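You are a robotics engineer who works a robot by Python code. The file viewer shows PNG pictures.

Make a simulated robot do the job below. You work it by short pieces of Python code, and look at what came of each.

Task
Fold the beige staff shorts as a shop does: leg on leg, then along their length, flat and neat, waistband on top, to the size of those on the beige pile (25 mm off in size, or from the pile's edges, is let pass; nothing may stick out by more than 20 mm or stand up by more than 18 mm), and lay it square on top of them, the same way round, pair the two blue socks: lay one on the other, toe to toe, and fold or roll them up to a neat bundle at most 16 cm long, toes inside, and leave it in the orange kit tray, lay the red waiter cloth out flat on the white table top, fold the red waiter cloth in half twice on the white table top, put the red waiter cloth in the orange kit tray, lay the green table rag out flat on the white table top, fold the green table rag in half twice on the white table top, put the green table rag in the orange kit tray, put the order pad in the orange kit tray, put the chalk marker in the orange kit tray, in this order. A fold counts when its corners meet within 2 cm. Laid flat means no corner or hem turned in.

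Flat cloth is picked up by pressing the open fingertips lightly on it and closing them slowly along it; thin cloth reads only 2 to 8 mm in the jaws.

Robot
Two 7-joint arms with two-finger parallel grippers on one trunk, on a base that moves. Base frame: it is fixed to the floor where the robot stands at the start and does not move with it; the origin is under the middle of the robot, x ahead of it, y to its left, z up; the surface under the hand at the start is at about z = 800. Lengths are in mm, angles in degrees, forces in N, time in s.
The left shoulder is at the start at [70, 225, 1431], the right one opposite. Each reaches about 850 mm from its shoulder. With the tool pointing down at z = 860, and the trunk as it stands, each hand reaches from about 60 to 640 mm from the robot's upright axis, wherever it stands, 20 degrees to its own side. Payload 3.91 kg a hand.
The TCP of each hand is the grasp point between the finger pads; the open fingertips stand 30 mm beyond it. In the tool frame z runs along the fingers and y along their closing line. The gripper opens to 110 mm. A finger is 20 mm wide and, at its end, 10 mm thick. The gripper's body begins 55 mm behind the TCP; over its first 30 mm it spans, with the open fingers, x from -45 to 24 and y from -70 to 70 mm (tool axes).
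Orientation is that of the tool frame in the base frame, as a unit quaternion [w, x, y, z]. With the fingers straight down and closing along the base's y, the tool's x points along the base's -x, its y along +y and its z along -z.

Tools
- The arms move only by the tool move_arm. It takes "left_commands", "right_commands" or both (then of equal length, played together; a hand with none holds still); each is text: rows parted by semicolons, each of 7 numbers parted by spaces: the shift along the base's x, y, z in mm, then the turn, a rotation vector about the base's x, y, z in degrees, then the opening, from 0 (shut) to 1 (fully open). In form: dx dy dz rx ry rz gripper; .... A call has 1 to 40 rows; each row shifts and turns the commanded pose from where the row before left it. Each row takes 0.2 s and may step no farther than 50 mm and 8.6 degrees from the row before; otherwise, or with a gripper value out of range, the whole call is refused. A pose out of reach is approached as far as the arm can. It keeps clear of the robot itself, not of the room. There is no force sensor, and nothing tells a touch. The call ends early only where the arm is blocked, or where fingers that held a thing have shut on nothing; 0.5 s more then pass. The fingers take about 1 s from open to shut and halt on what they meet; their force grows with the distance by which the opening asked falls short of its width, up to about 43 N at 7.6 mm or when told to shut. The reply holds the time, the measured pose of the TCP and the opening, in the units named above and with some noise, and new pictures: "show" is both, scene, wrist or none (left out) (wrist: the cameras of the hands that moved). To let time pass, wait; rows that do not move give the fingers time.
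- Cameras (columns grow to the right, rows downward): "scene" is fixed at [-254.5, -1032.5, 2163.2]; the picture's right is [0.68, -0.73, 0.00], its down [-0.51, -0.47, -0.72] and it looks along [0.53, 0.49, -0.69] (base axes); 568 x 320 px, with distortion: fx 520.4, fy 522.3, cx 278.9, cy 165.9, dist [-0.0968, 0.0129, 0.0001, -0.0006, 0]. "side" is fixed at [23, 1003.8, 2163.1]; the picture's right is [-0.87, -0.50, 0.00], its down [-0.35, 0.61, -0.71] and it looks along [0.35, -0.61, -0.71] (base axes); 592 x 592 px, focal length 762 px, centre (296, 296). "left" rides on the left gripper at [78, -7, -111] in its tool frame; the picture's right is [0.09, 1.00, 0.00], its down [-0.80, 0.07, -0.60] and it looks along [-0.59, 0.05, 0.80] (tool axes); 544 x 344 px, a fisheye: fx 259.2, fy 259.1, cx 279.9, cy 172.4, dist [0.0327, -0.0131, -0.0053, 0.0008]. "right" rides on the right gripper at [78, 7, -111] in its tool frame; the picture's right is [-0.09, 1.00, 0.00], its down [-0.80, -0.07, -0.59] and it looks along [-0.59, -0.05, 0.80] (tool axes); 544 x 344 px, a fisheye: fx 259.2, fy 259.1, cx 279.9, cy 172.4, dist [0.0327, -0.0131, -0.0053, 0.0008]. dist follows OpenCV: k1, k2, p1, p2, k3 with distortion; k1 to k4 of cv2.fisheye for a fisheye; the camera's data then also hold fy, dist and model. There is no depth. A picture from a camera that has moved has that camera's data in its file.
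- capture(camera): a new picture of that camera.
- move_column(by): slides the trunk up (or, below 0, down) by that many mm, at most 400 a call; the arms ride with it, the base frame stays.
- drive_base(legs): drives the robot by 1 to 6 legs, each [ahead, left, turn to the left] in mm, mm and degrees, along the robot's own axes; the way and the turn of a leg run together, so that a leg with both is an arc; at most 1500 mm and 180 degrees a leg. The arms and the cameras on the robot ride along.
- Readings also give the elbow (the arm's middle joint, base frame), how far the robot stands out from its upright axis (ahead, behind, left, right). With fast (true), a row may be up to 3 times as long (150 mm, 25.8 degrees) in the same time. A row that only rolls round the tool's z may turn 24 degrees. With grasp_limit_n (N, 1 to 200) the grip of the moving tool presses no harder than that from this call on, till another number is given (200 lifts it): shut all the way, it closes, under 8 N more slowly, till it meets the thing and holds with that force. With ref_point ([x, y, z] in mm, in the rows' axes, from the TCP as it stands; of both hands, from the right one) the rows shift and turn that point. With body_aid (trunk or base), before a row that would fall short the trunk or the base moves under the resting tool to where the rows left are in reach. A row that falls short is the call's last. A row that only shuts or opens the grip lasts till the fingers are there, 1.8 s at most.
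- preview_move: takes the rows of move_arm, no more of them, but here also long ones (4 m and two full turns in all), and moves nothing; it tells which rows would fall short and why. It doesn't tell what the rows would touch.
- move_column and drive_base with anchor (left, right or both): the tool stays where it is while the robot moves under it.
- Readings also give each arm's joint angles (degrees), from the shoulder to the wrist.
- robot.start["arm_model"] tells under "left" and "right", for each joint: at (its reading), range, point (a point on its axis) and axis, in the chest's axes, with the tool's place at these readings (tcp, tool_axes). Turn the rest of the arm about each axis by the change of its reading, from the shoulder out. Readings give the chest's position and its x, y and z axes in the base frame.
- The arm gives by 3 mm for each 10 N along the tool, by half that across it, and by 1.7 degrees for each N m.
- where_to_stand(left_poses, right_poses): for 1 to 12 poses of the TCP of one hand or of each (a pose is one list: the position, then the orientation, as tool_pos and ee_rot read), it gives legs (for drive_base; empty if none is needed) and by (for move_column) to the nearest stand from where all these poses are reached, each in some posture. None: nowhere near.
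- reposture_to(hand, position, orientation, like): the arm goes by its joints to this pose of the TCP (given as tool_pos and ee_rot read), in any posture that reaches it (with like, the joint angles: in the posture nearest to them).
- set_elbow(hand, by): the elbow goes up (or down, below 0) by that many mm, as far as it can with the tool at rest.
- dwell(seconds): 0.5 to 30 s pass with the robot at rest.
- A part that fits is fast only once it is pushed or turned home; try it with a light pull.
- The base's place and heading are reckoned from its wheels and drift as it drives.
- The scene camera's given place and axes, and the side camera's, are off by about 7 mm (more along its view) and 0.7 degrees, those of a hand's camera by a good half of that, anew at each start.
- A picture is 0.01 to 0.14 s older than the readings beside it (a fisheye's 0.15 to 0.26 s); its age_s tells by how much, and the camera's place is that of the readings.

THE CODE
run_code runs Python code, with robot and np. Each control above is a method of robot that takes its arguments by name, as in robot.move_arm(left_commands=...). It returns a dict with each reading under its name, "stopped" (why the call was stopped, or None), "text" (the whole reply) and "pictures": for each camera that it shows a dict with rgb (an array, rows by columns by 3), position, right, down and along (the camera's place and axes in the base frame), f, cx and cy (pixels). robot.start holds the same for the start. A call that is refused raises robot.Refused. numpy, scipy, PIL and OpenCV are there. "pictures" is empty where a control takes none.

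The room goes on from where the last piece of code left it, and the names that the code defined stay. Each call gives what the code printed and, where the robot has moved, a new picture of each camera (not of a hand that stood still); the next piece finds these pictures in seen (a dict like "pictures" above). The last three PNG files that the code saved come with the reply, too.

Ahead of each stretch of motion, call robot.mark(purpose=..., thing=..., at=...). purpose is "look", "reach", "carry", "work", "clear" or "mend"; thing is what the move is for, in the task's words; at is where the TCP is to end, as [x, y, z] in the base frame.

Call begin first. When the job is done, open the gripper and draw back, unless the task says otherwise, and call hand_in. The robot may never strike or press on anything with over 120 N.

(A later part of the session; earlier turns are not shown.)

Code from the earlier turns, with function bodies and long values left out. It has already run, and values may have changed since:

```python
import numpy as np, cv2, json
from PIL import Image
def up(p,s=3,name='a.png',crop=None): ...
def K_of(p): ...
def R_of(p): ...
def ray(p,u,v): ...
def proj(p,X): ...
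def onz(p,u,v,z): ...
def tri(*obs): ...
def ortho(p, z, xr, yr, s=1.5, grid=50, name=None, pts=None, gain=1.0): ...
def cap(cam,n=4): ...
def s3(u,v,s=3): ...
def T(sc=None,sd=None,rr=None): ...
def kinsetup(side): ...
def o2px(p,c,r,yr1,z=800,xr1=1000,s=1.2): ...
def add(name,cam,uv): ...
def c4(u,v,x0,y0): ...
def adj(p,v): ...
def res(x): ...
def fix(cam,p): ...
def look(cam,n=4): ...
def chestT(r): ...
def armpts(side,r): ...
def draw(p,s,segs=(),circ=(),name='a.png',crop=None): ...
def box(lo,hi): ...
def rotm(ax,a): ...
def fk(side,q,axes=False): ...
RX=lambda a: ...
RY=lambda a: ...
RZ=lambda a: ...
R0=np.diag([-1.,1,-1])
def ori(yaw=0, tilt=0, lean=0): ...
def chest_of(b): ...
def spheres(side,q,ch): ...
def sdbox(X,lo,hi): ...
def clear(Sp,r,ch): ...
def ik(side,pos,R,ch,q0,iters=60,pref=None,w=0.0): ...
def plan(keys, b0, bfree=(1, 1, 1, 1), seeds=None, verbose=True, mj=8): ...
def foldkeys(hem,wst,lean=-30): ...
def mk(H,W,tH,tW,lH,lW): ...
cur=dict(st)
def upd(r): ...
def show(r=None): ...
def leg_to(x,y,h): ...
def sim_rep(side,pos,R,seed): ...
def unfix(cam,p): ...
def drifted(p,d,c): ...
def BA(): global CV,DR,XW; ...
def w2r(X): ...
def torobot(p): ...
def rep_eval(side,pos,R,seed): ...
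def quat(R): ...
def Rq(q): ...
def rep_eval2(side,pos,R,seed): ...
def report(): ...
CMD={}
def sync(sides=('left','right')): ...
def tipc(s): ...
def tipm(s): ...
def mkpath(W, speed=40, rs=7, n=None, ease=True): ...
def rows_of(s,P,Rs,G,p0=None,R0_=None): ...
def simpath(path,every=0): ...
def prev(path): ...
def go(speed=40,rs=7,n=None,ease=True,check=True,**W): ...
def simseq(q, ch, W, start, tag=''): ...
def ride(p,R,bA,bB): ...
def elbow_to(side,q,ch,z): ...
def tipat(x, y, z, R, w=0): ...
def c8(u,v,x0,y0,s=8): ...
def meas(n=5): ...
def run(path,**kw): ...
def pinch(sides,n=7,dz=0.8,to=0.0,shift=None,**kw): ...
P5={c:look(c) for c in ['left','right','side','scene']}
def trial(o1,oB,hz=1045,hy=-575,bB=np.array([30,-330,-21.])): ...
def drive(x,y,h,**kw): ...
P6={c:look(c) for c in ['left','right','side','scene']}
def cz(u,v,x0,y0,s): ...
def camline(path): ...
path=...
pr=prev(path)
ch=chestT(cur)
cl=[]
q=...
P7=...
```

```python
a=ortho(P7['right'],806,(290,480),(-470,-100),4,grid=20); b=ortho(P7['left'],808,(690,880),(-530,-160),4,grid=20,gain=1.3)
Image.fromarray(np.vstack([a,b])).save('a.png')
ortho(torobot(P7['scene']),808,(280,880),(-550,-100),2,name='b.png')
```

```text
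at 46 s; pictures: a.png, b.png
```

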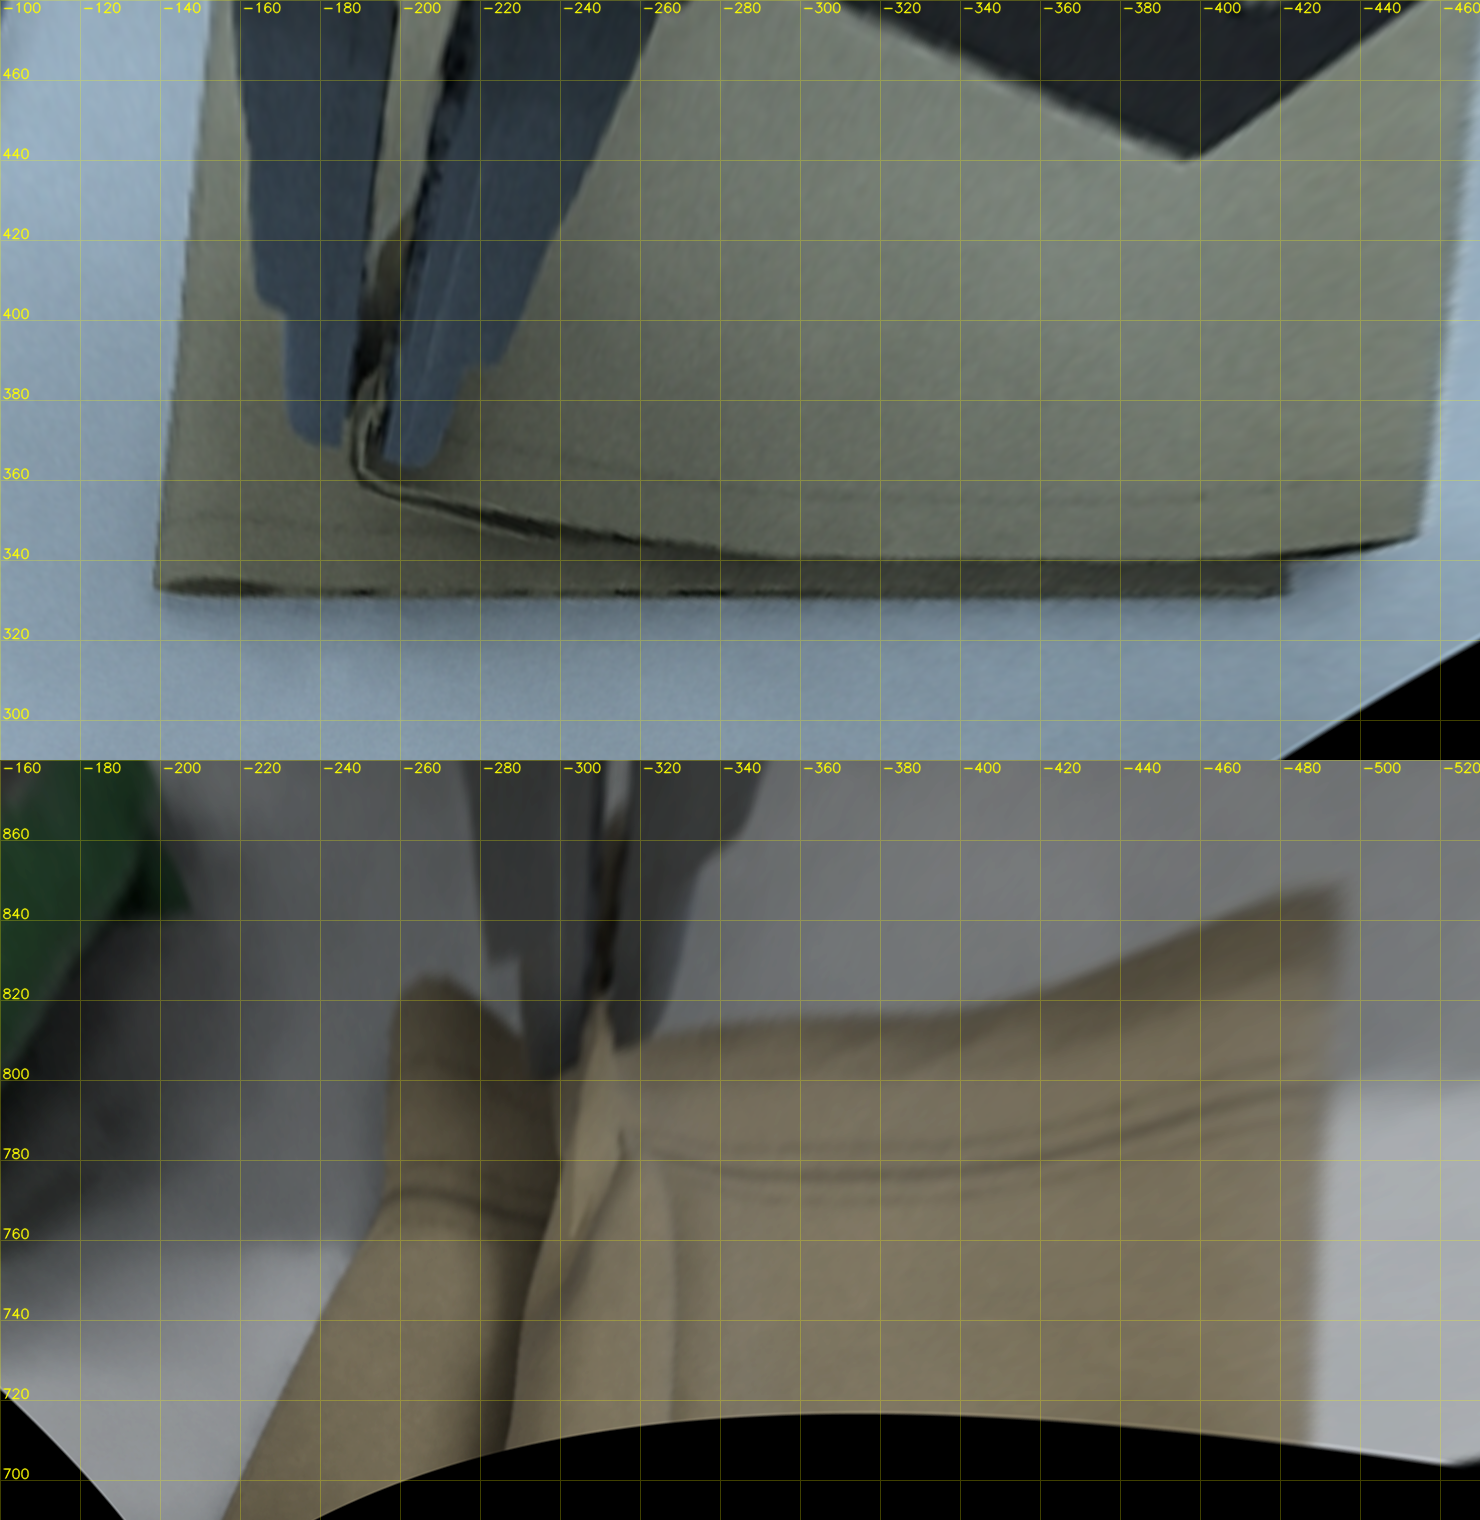

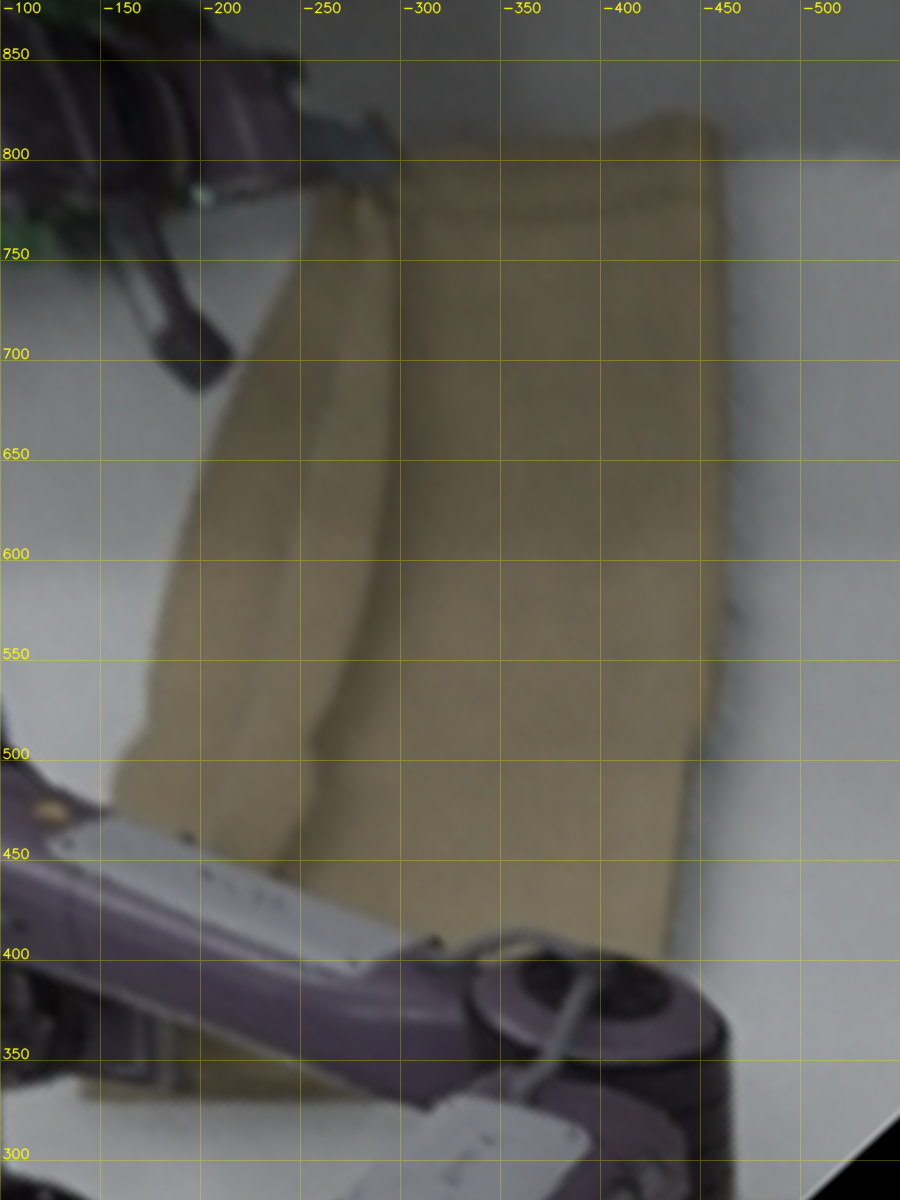

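```python
for ln in (-12,-5,0,5):
    path=mkpath({'left':[((792,-280,819),ori(-4,33,-30))],'right':[((350,-171,816),ori(-3,20,ln))]},speed=12,rs=4)
    simpath(path); pr=prev(path)
    if 'every row' in pr['text']: break
robot.mark(purpose='work',thing='beige staff shorts',at=list(path['right'][0][-1])); r=run(path); report()
P7={c:look(c) for c in ['left','right','side','scene']}
up(P7['right'],3,'a.png'); up(P7['left'],3,'b.png'); up(P7['scene'],5,'c.png',crop=(180,120,460,320))
```

```text
sim N 8 arms 72 | left shelf,table,wall,body [ 47  44 111  99] err 0 q [ 27.  38. -27.  62. -33. -17.  91.] | right shelf,table,wall,body [232  75 528 -17] err 0 q [ 23. -23. -86.  67. -52. -93. 111.]
preview: right hand would fall short: row 2, 3, 4, 5, 6, 7 (row 2: the arm would meet the robot's body; short by 6.0 mm and 3.0 degrees; no clear posture reaches the last pose from here; it does with the base 0.0 mm ahead and 100.0 to the left; it does with the tool turned by [28.0, 1.0, 10.0] degrees about the base axes; with body_aid the robot looks for a place from which the rows are in reach)
sim N 6 arms 88 | left shelf,table,wall,body [ 47  44 111  99] err 0 q [ 27.  38. -27.  62. -33. -17.  91.] | right shelf,table,wall,body [236  83 532   0] err 0 q [ 30. -23. -89.  68. -71. -81. 135.]
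preview: right hand would fall short: row 3, 4, 5 (row 3: the arm would meet the robot's body; short by 7.0 mm and 3.0 degrees; no clear posture reaches the last pose from here; it does with the base 71.0 mm ahead and 71.0 to the left; it does with the tool turned by [9.0, -11.0, 5.0] degrees about the base axes; with body_aid the robot looks for a place from which the rows are in reach)
sim N 5 arms 97 | left shelf,table,wall,body [ 48  44 111  99] err 0 q [ 27.  38. -27.  62. -33. -17.  91.] | right shelf,table,wall,body [238  87 532  27] err 0 q [ 42. -23. -98.  72. -73. -64. 150.]
preview: right hand would fall short: row 2, 3, 4 (row 2: the arm would meet the robot's body; short by 9.0 mm and 3.0 degrees; no clear posture reaches the last pose from here; it does with the base 71.0 mm ahead and 71.0 to the left; it does with the tool turned by [14.0, -1.0, 5.0] degrees about the base axes; with body_aid the robot looks for a place from which the rows are in reach)
sim N 5 arms 113 | left shelf,table,wall,body [ 48  44 111  99] err 0 q [ 27.  38. -27.  62. -33. -17.  91.] | right shelf,table,wall,body [239  83 532  39] err 0 q [ 43. -18. -99.  78. -66. -61. 148.]
preview: right hand would fall short: row 5 (row 5: the arm would meet the robot's body; short by 3.0 mm and 0.0 degrees; no clear posture reaches the last pose from here; it does with the base 71.0 mm ahead and 71.0 to the left; it does with the tool turned by [10.0, 10.0, 5.0] degrees about the base axes; with body_aid the robot looks for a place from which the rows are in reach)
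EXTRA {'right hand out of reach, approached as far as the arm can': "row 5 (row 5: the arm would meet the robot's body; short by 3.0 mm and 0.0 degrees)"}
left tip [ 791.8 -280.1  819.7] err [-0.3 -0.3  0.8] w 2.7 q [26, 39, -27, 63, -32, -18, 91]
right tip [ 350.2 -173.6  817.9] err [ 0.2 -2.8  1.9] w 6.3 q [17, -6, -87, 88, -6, -81, 71]
left shelf,table,wall,body [61, 48, 114, 99] elbow [392.0, -6.0, 1093.0]
right shelf,table,wall,body [300, 85, 540, 24] elbow [93.0, -503.0, 1018.0]
arms 114
at 49 s; pictures: scene, right, left, side, a.png, b.png, c.png
```

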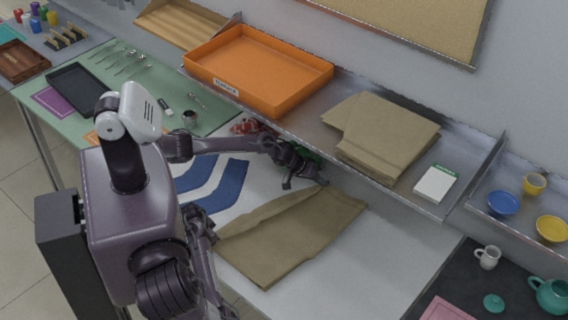

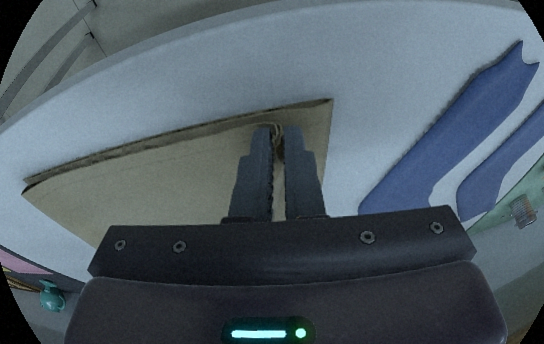

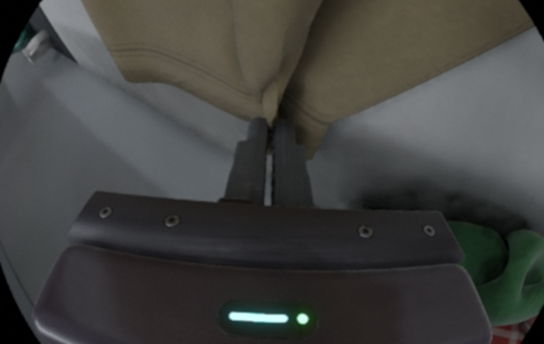

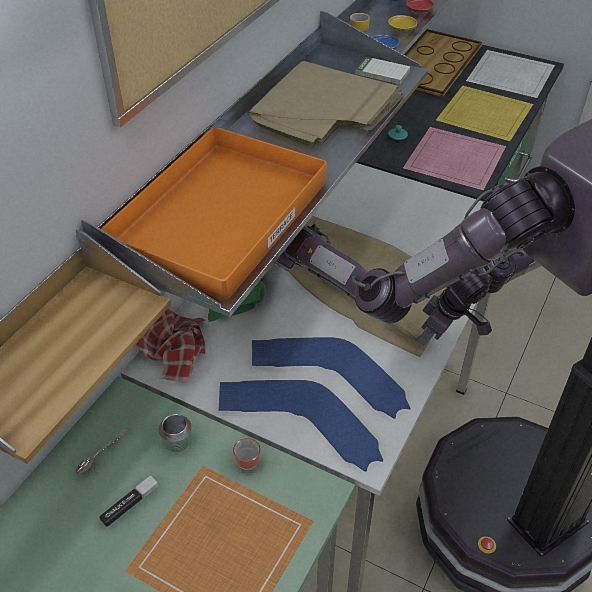

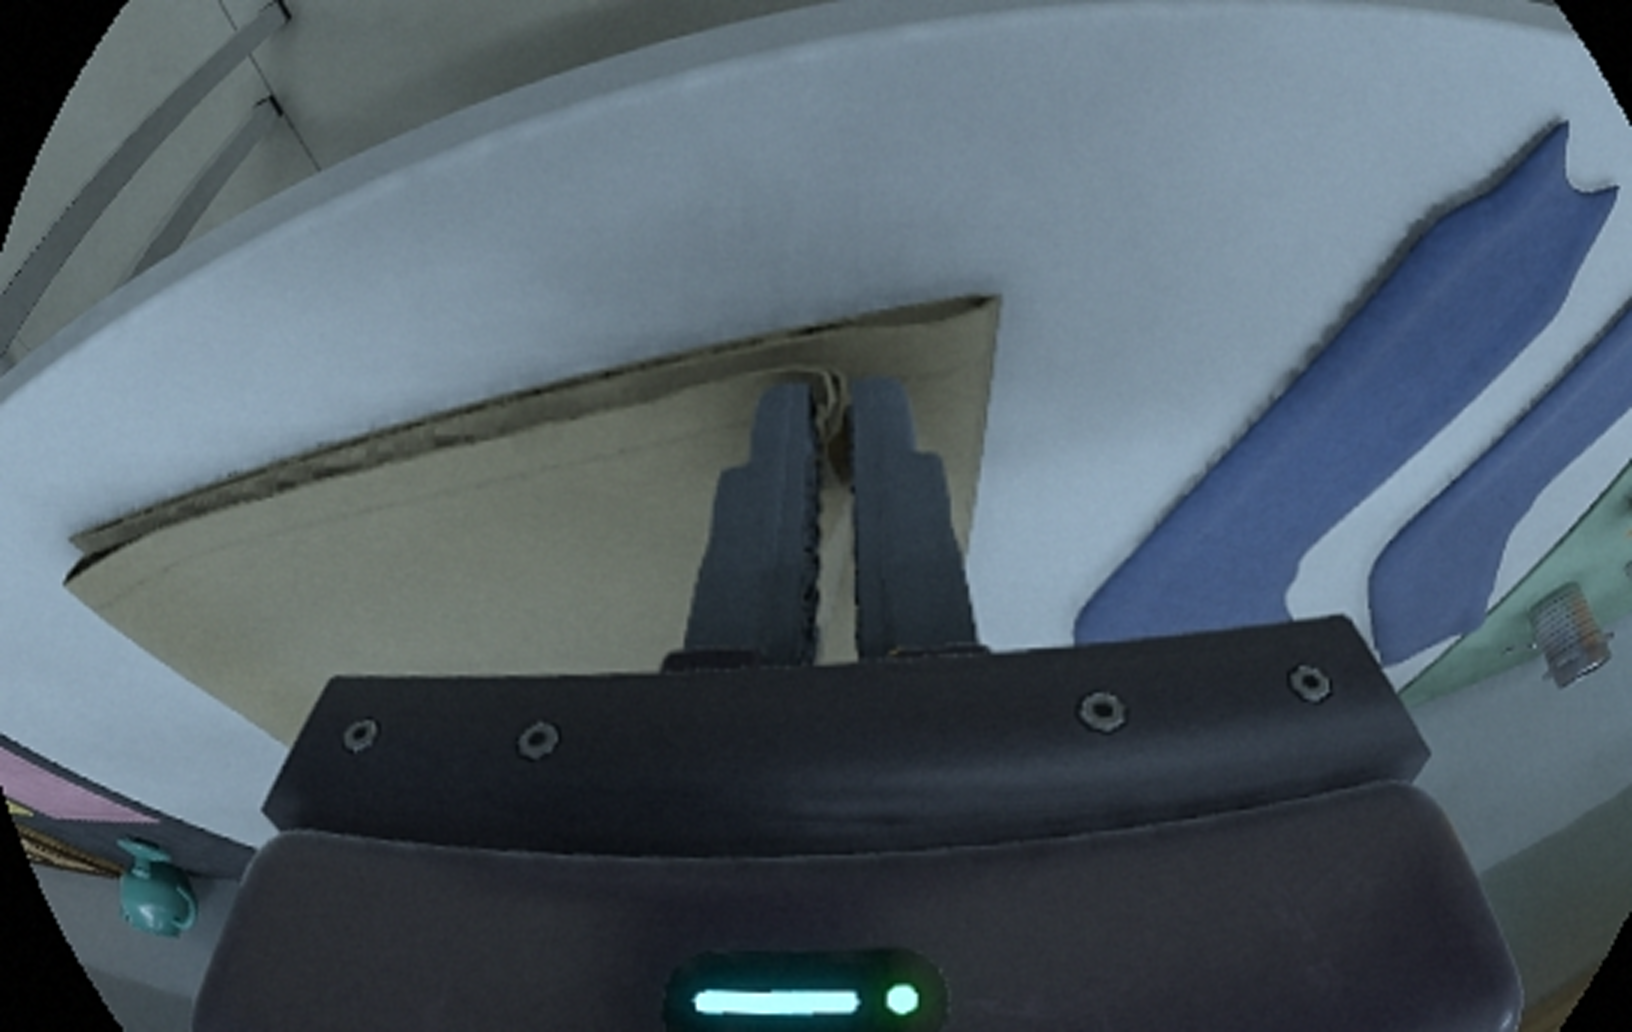

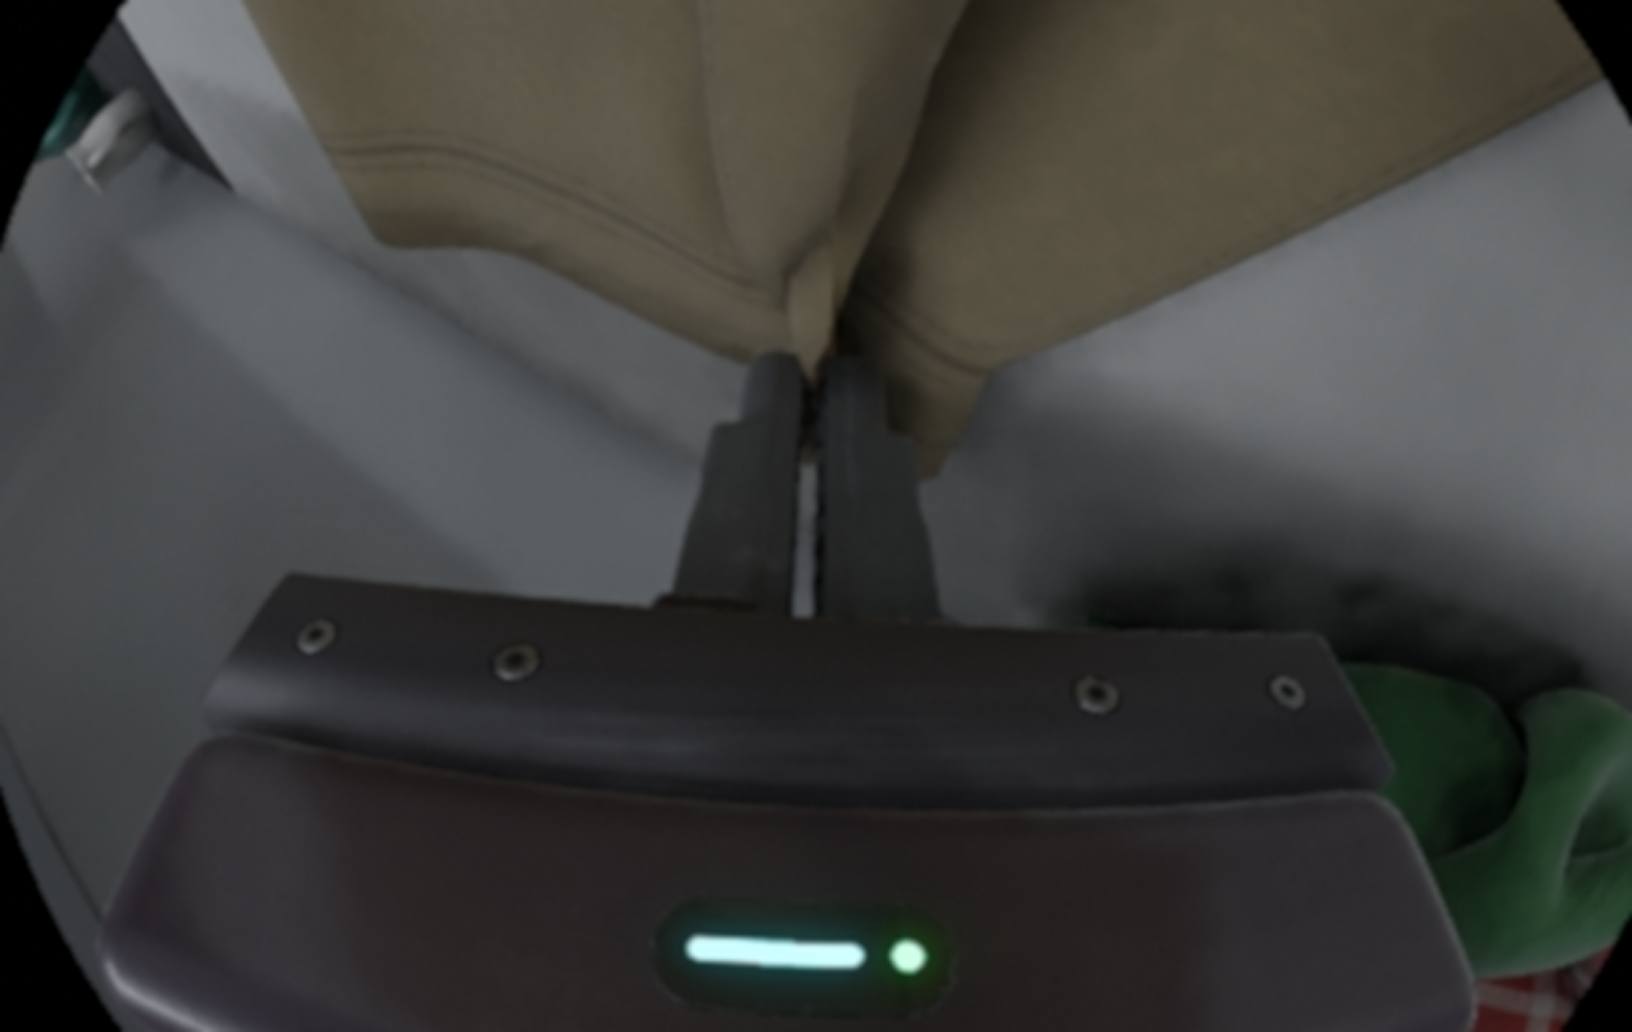

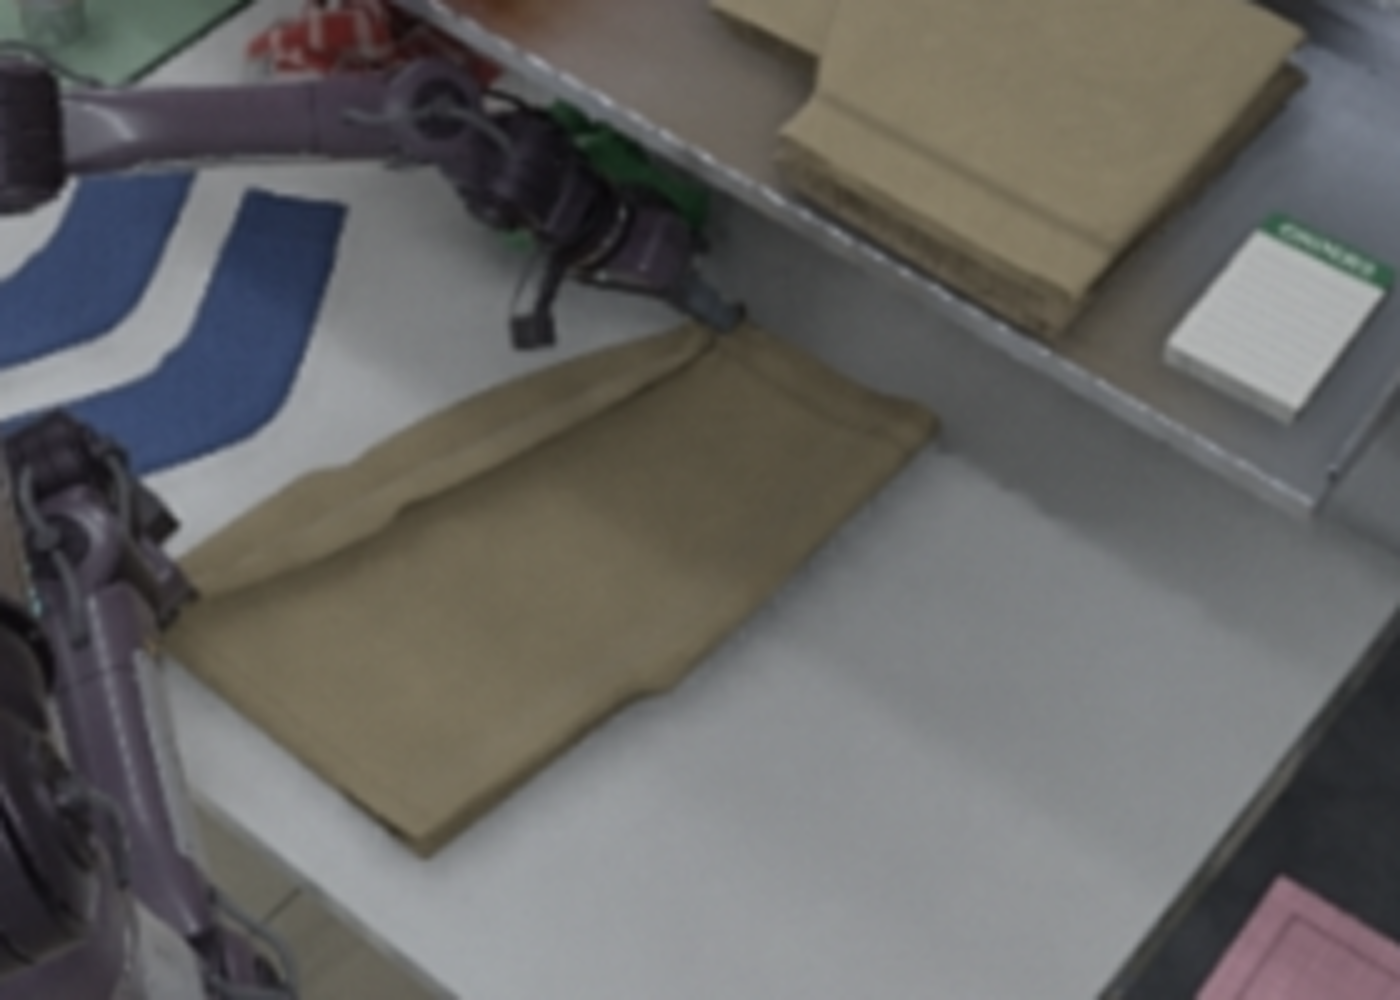

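```python
tl=tipc('left'); tr=tipm('right'); sync(['right'])
path=mkpath({'left':[(tl+[0,6,7],None,.22),(tl+[-8,20,28],None,.33),(tl+[-35,22,52],ori(-4,42,-15),.4)],
 'right':[(tr+[0,0,4],ori(-3,20,6),.26),(tr+[0,-2,30],ori(-3,22,8),.36),(tr+[8,-25,62],ori(-3,24,8),.4)]},speed=[4,14,22],rs=6)
simpath(path); pr=prev(path)
if 'every row' in pr['text']:
    robot.mark(purpose='clear',thing='beige staff shorts',at=list(path['right'][0][-1])); r=run(path); report()
    P8={c:look(c) for c in ['left','right','side','scene']}
    up(P8['right'],3,'a.png'); up(P8['left'],3,'b.png'); up(P8['scene'],5,'c.png',crop=(180,120,460,320))
```

```text
sim N 9 arms 113 | left shelf,table,wall,body [ 34  45 111  99] err 0 q [ 18.  47. -30.  87. -23. -40.  92.] | right shelf,table,wall,body [271  84 537  24] err 0 q [ 18.  -1. -83. 101.  -7. -85.  69.]
preview: every row is in reach
left tip [ 757.  -257.8  871.3] err [0.  0.2 0.3] w 43.9 q [16, 48, -29, 88, -22, -40, 92]
right tip [ 358.5 -199.1  880.1] err [ 0.3 -0.6  0.1] w 42.2 q [18, -1, -84, 101, -6, -85, 69]
left shelf,table,wall,body [37, 95, 156, 99] elbow [368.0, 45.0, 1105.0]
right shelf,table,wall,body [273, 99, 541, 25] elbow [88.0, -532.0, 1017.0]
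arms 129
at 51 s; pictures: scene, right, left, side, a.png, b.png, c.png
```

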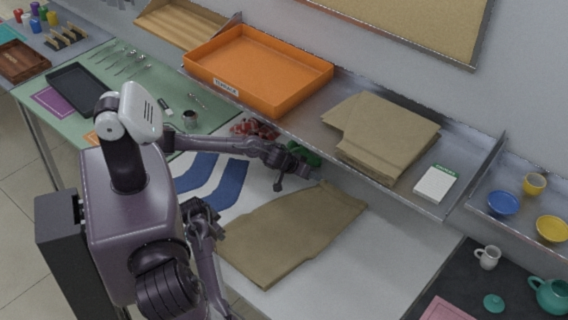

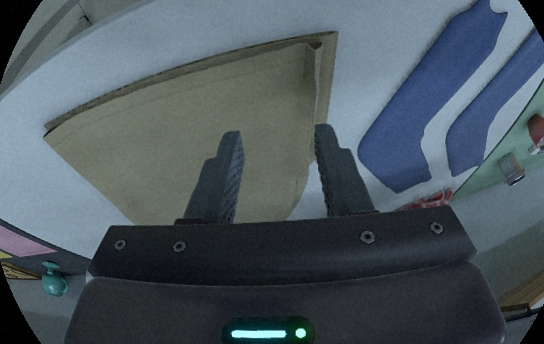

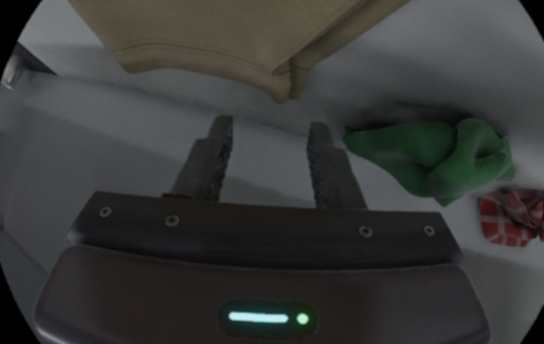

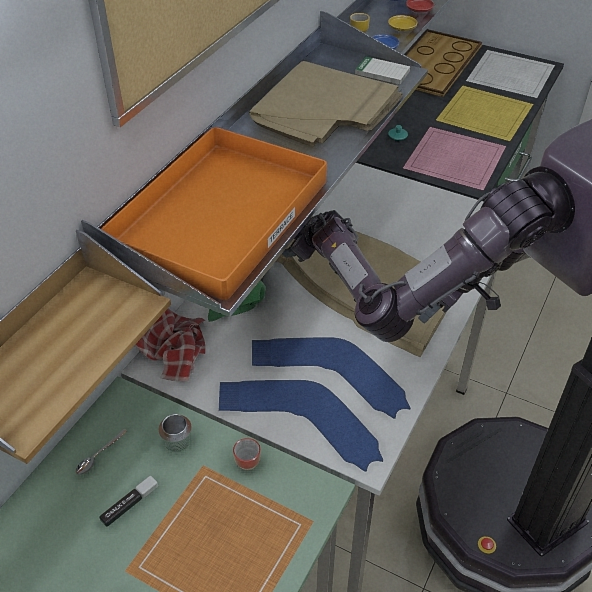

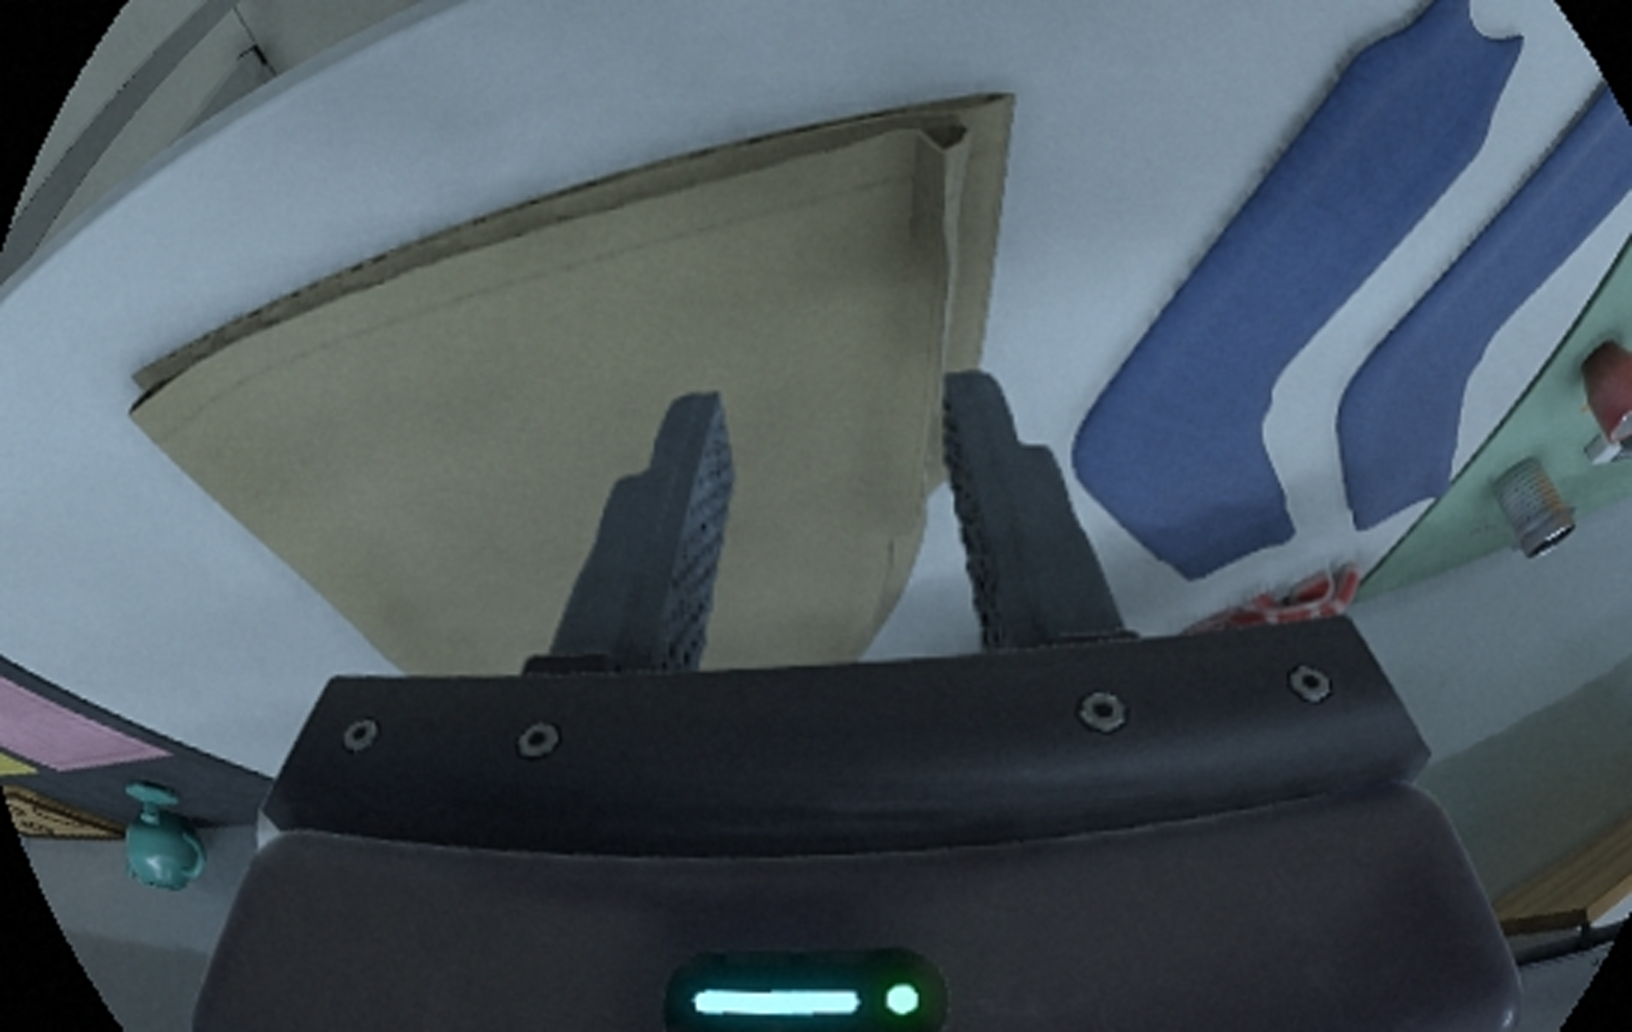

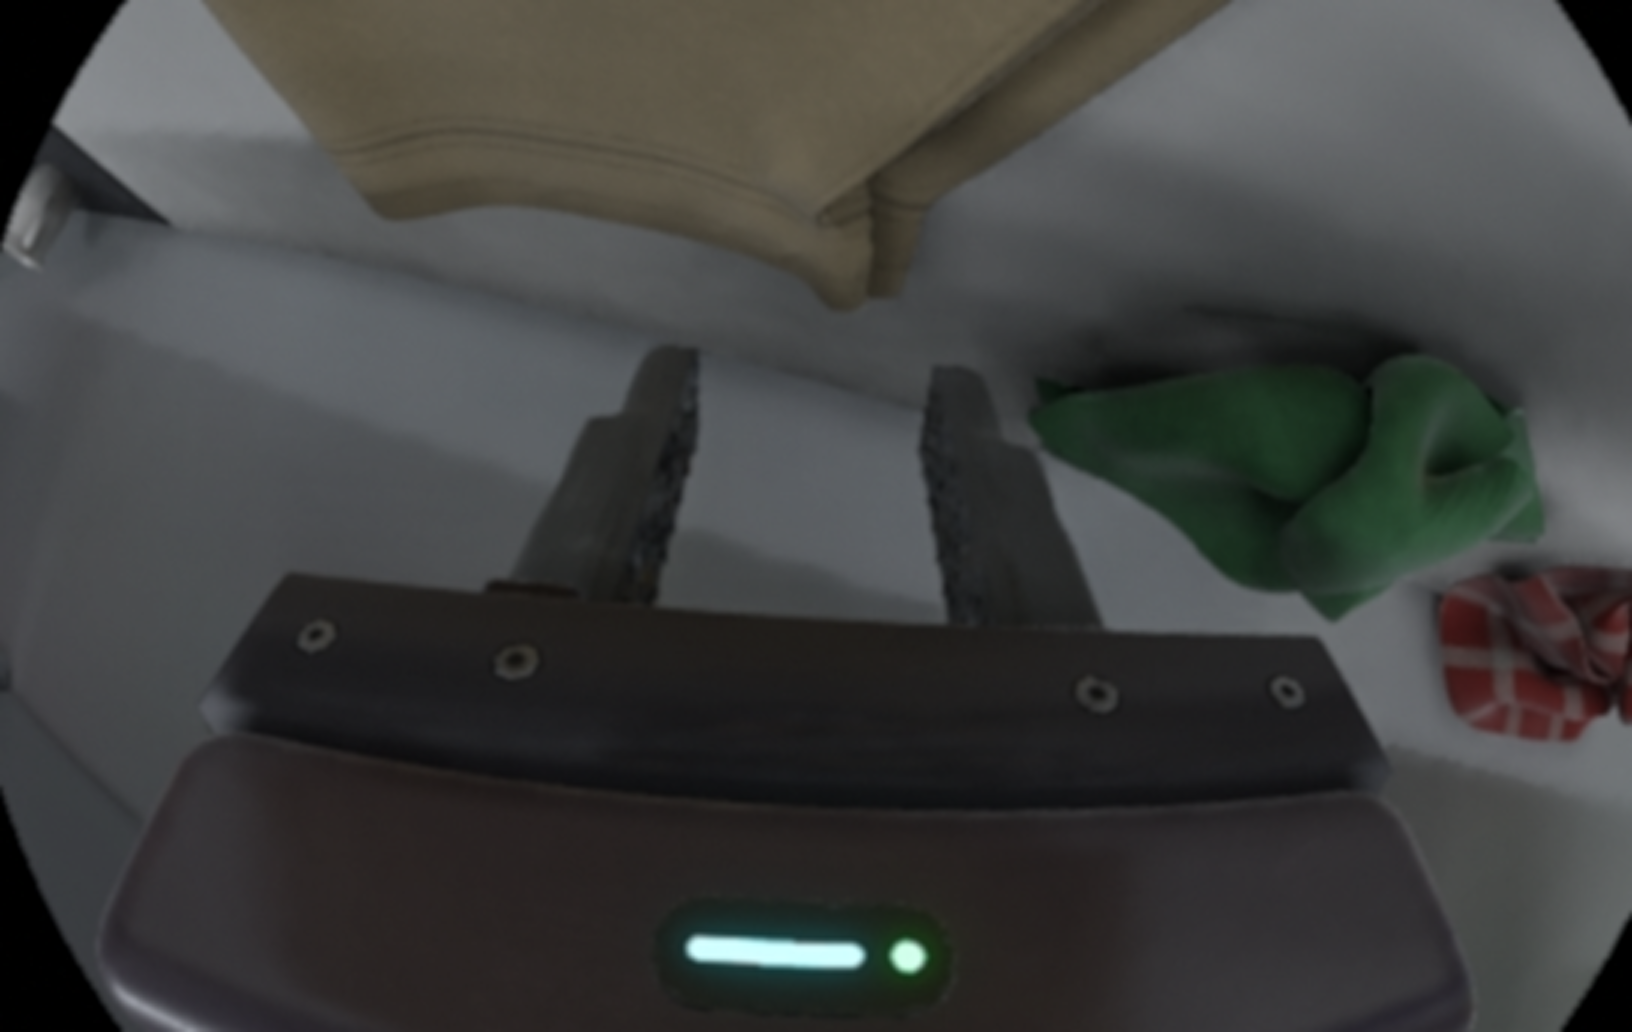

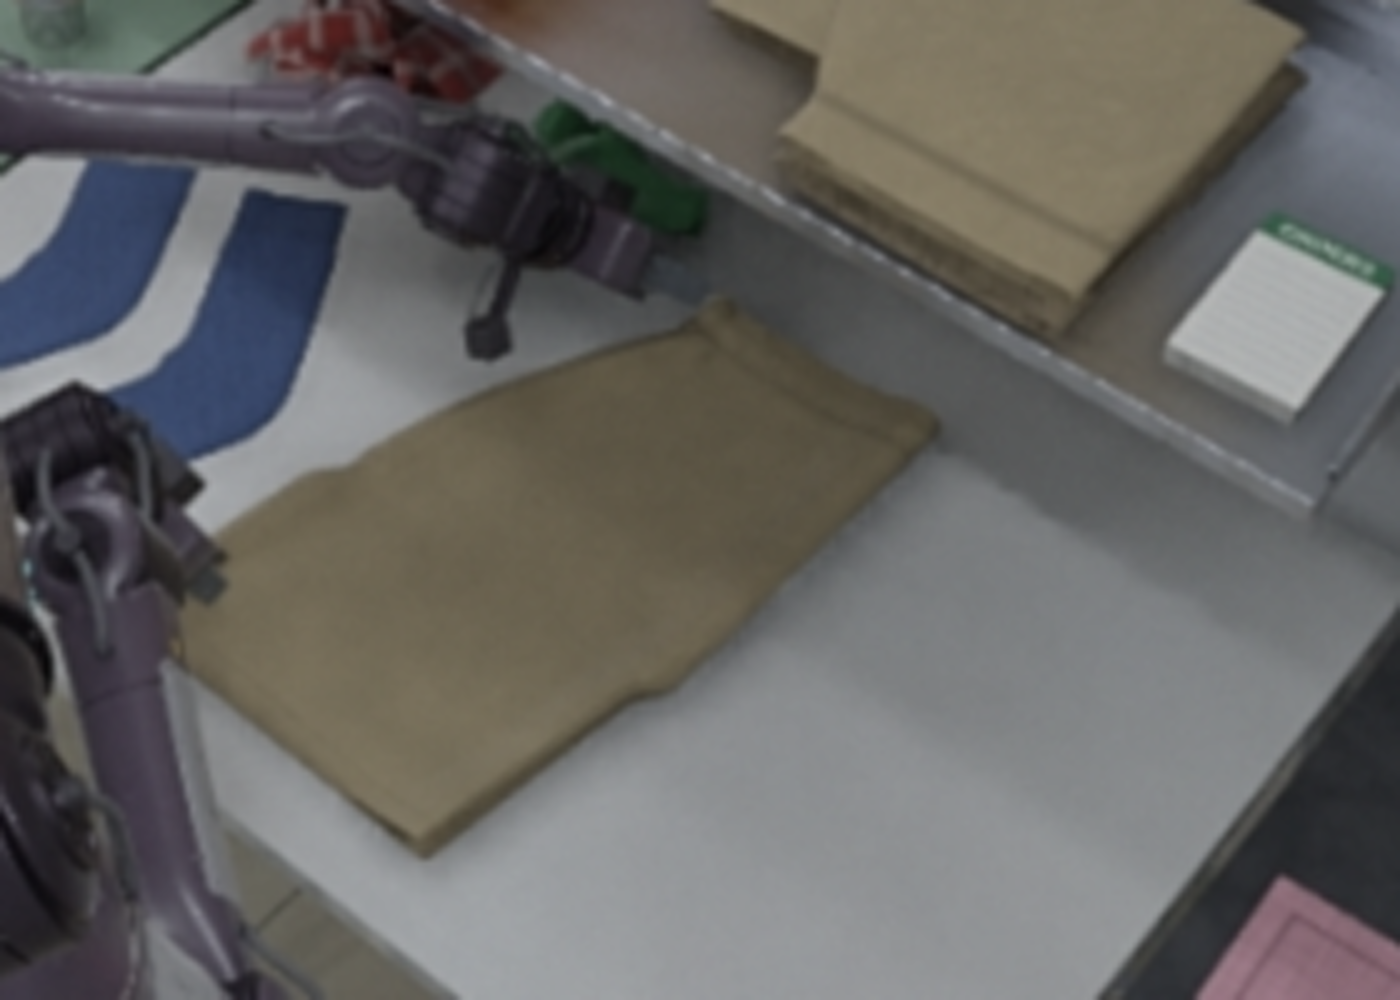

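```python
def clear(Sp,r,ch):
    c,Rc=ch; L_=(Sp-c)@Rc
    shelf=np.minimum(sdbox(Sp,(597,-790,1140),(930,230,1160)),sdbox(Sp,(618,-205,1150),(930,215,1218)))-r
    table=sdbox(Sp,(272,-1500,700),(930,1200,802))-r
    wall=900-Sp[:,0]-r
    body=np.minimum(sdbox(L_,(-150,-125,-220),(110,125,120)),sdbox(L_,(-80,-115,100),(140,115,430)))-r; body[:2]=99
    table[-1]=99
    return shelf,table,wall,body
def ori2(side,tilt=0,lean=0,yaw=0):
    # closing along x; camera on the outer side; lean>0: the hand's body leans outward; tilt>0: fingers point forward
    sg=-1 if side=='left' else 1
    return RZ(yaw)@RY(-tilt)@RX(sg*lean)@RZ(sg*90)@R0
def both(x,z,tilt,lean,yl,yr,yaw=0): return {'left':((x,yl,z),ori2('left',tilt,lean,yaw)),'right':((x,yr,z),ori2('right',tilt,lean,yaw))}
def seq(*ks): return {s:[k[s] for k in ks] for s in ks[0]}
def chat(b,z): return chest_of([b[0],b[1],b[2],z])
bC=np.array([165,-356,0.]); chC=chat(bC,1300); b0=np.array(cur['robot x, y, heading'])
q={s:np.array(cur[s+'_joint angles']) for s in('left','right')}
last={'left':(tipc('left'),CMD['left'][1]),'right':ride(tipc('right'),CMD['right'][1],b0,bC)}
for f in np.linspace(0,1,6)[1:]: q['left'],e=ik('left',CMD['left'][0],CMD['left'][1],chat(b0+(bC-b0)*f,1300),q['left'])
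print(q['left'].round(0),last['right'][0].round(0))
chC=chat(bC,1210); 
q,last=simseq(q,chat(bC,1300),{'left':[((720,-270,900),ori(-40,30,0))],'right':[((560,-430,950),ori(50,25,0))]},last,'pre')
last={s:(np.array(last[s][0])-[0,0,50],last[s][1]) for s in last}; chC=chat(bC,1250)
for zl in (None,1000):
    qq=dict(q)
    if zl: qq={s:elbow_to(s,q[s],chC,zl) for s in q}
    print([ (s,qq[s].round(0),spheres(s,qq[s],chC)[0][3].round(0)) for s in qq])
    qq,l2=simseq(qq,chC,seq(both(785,835,0,18,-285,-428),both(790,803,-3,18,-285,-428)),last,'grip')
    qq,l2=simseq(qq,chC,seq(both(750,865,15,18,-285,-428),both(680,940,45,18,-285,-428)),l2,'lift')
    bD=np.array([35,-356,0.]); l2={s:(ride(*l2[s],bC,bD)[0]+[0,0,190],l2[s][1]) for s in l2}; chD=chat(bD,1440)
    qq,l2=simseq(qq,chD,seq(both(550,1400,70,22,-285,-428),both(550,1650,90,25,-285,-428)),l2,'up')
    bE=np.array([90,-510,0.]); l2={s:ride(*l2[s],bD,bE) for s in l2}; chE=chat(bE,1440)
    qq,l2=simseq(qq,chE,seq(both(840,1620,90,22,-439,-582),both(875,1460,85,20,-439,-582),both(790,1370,70,20,-439,-582),both(665,1205,60,20,-439,-582)),l2,'lay')
a=ortho(P8['right'],808,(290,600),(-480,-100),3,grid=20); b=ortho(P8['left'],810,(680,880),(-540,-160),3,grid=20,gain=1.3)
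Image.fromarray(np.vstack([b,a])).save('a.png')
ortho(torobot(P8['scene']),810,(280,880),(-550,-100),2,name='b.png')
```

```text
[ 22.  34. -45.  96. -22. -44.  79.] [ 416. -138.  880.]
pre arms 82 | left [-39  99 148  99] err 0 mj 21 q [ 37.  34. -45.  94. -63. -37.  71.] | right [ 46  99 290 -22] err 0 mj 0 q [-19. -23.  -5. 131. -20. -98. -37.]
[('left', array([ 37.,  34., -45.,  94., -63., -37.,  71.]), array([ 400.,   27., 1054.])), ('right', array([-19., -23.,  -5., 131., -20., -98., -37.]), array([ 165., -462.,  983.]))]
grip arms 113 | left [-51  71  19  99] err 0 mj 6 q [  75.   -5. -111.   12.  -66.   33.   25.] | right [ 17  71  19 -22] err 0 mj 0 q [ 41. -13.  13.  47. -13. -90. -77.]
lift arms 115 | left [-56  85  12  99] err 213 mj 0 q [ 84.  -7. -78.   2. -84.   7.  -7.] | right [ 9 85 34 -6] err 0 mj 5 q [-10.  -8.  -7. 124. -20. -69. -74.]
up arms 152 | left [ 11  99 123  32] err 262 mj 0 q [ 143.  -13. -146.    2.  -84.   84.    0.] | right [ 79  99 364 -23] err 0 mj 0 q [  54.  -23.   -8.  128.   15.  -96. -112.]
lay arms 157 | left [52 99  8 48] err 215 mj 0 q [ 88.   4. -58.   2. -84.   9. -34.] | right [ 40  99  51 -21] err 61 mj 0 q [ -4. -23.  -1. 121. -17. -62. -95.]
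limit [-19.  -23.4  -4.3 130.6 -21.  -97.9 -36.1] 983.1814159759002
[('left', array([ 25.,  21., -23.,  92., -71., -51.,  58.]), array([ 370.,  -28., 1001.])), ('right', array([-19., -23.,  -5., 131., -20., -98., -37.]), array([ 165., -462.,  983.]))]
grip arms 113 | left [-40  70  19  99] err 0 mj 0 q [ 68.  -2. -23.   2. -66. -46. -21.] | right [ 17  71  19 -22] err 0 mj 0 q [ 41. -13.  13.  47. -13. -90. -77.]
lift arms 115 | left [-26  85  34  99] err 0 mj 4 q [ 23.  43. -40. 122. -41. -53.   5.] | right [ 9 85 34 -6] err 0 mj 5 q [-10.  -8.  -7. 124. -20. -69. -74.]
up arms 117 | left [ 79  99 364  99] err 0 mj 0 q [ 90.  37. -28. 123. -82. -38.  37.] | right [ 79  99 364 -23] err 0 mj 0 q [  54.  -23.   -8.  128.   15.  -96. -112.]
lay arms 122 | left [40 99 51 99] err 0 mj 12 q [ 37.  50. -53. 121. -21. -47.  -4.] | right [ 40  99  51 -21] err 61 mj 0 q [ -4. -23.  -1. 121. -17. -62. -95.]
at 51 s; pictures: a.png, b.png
```

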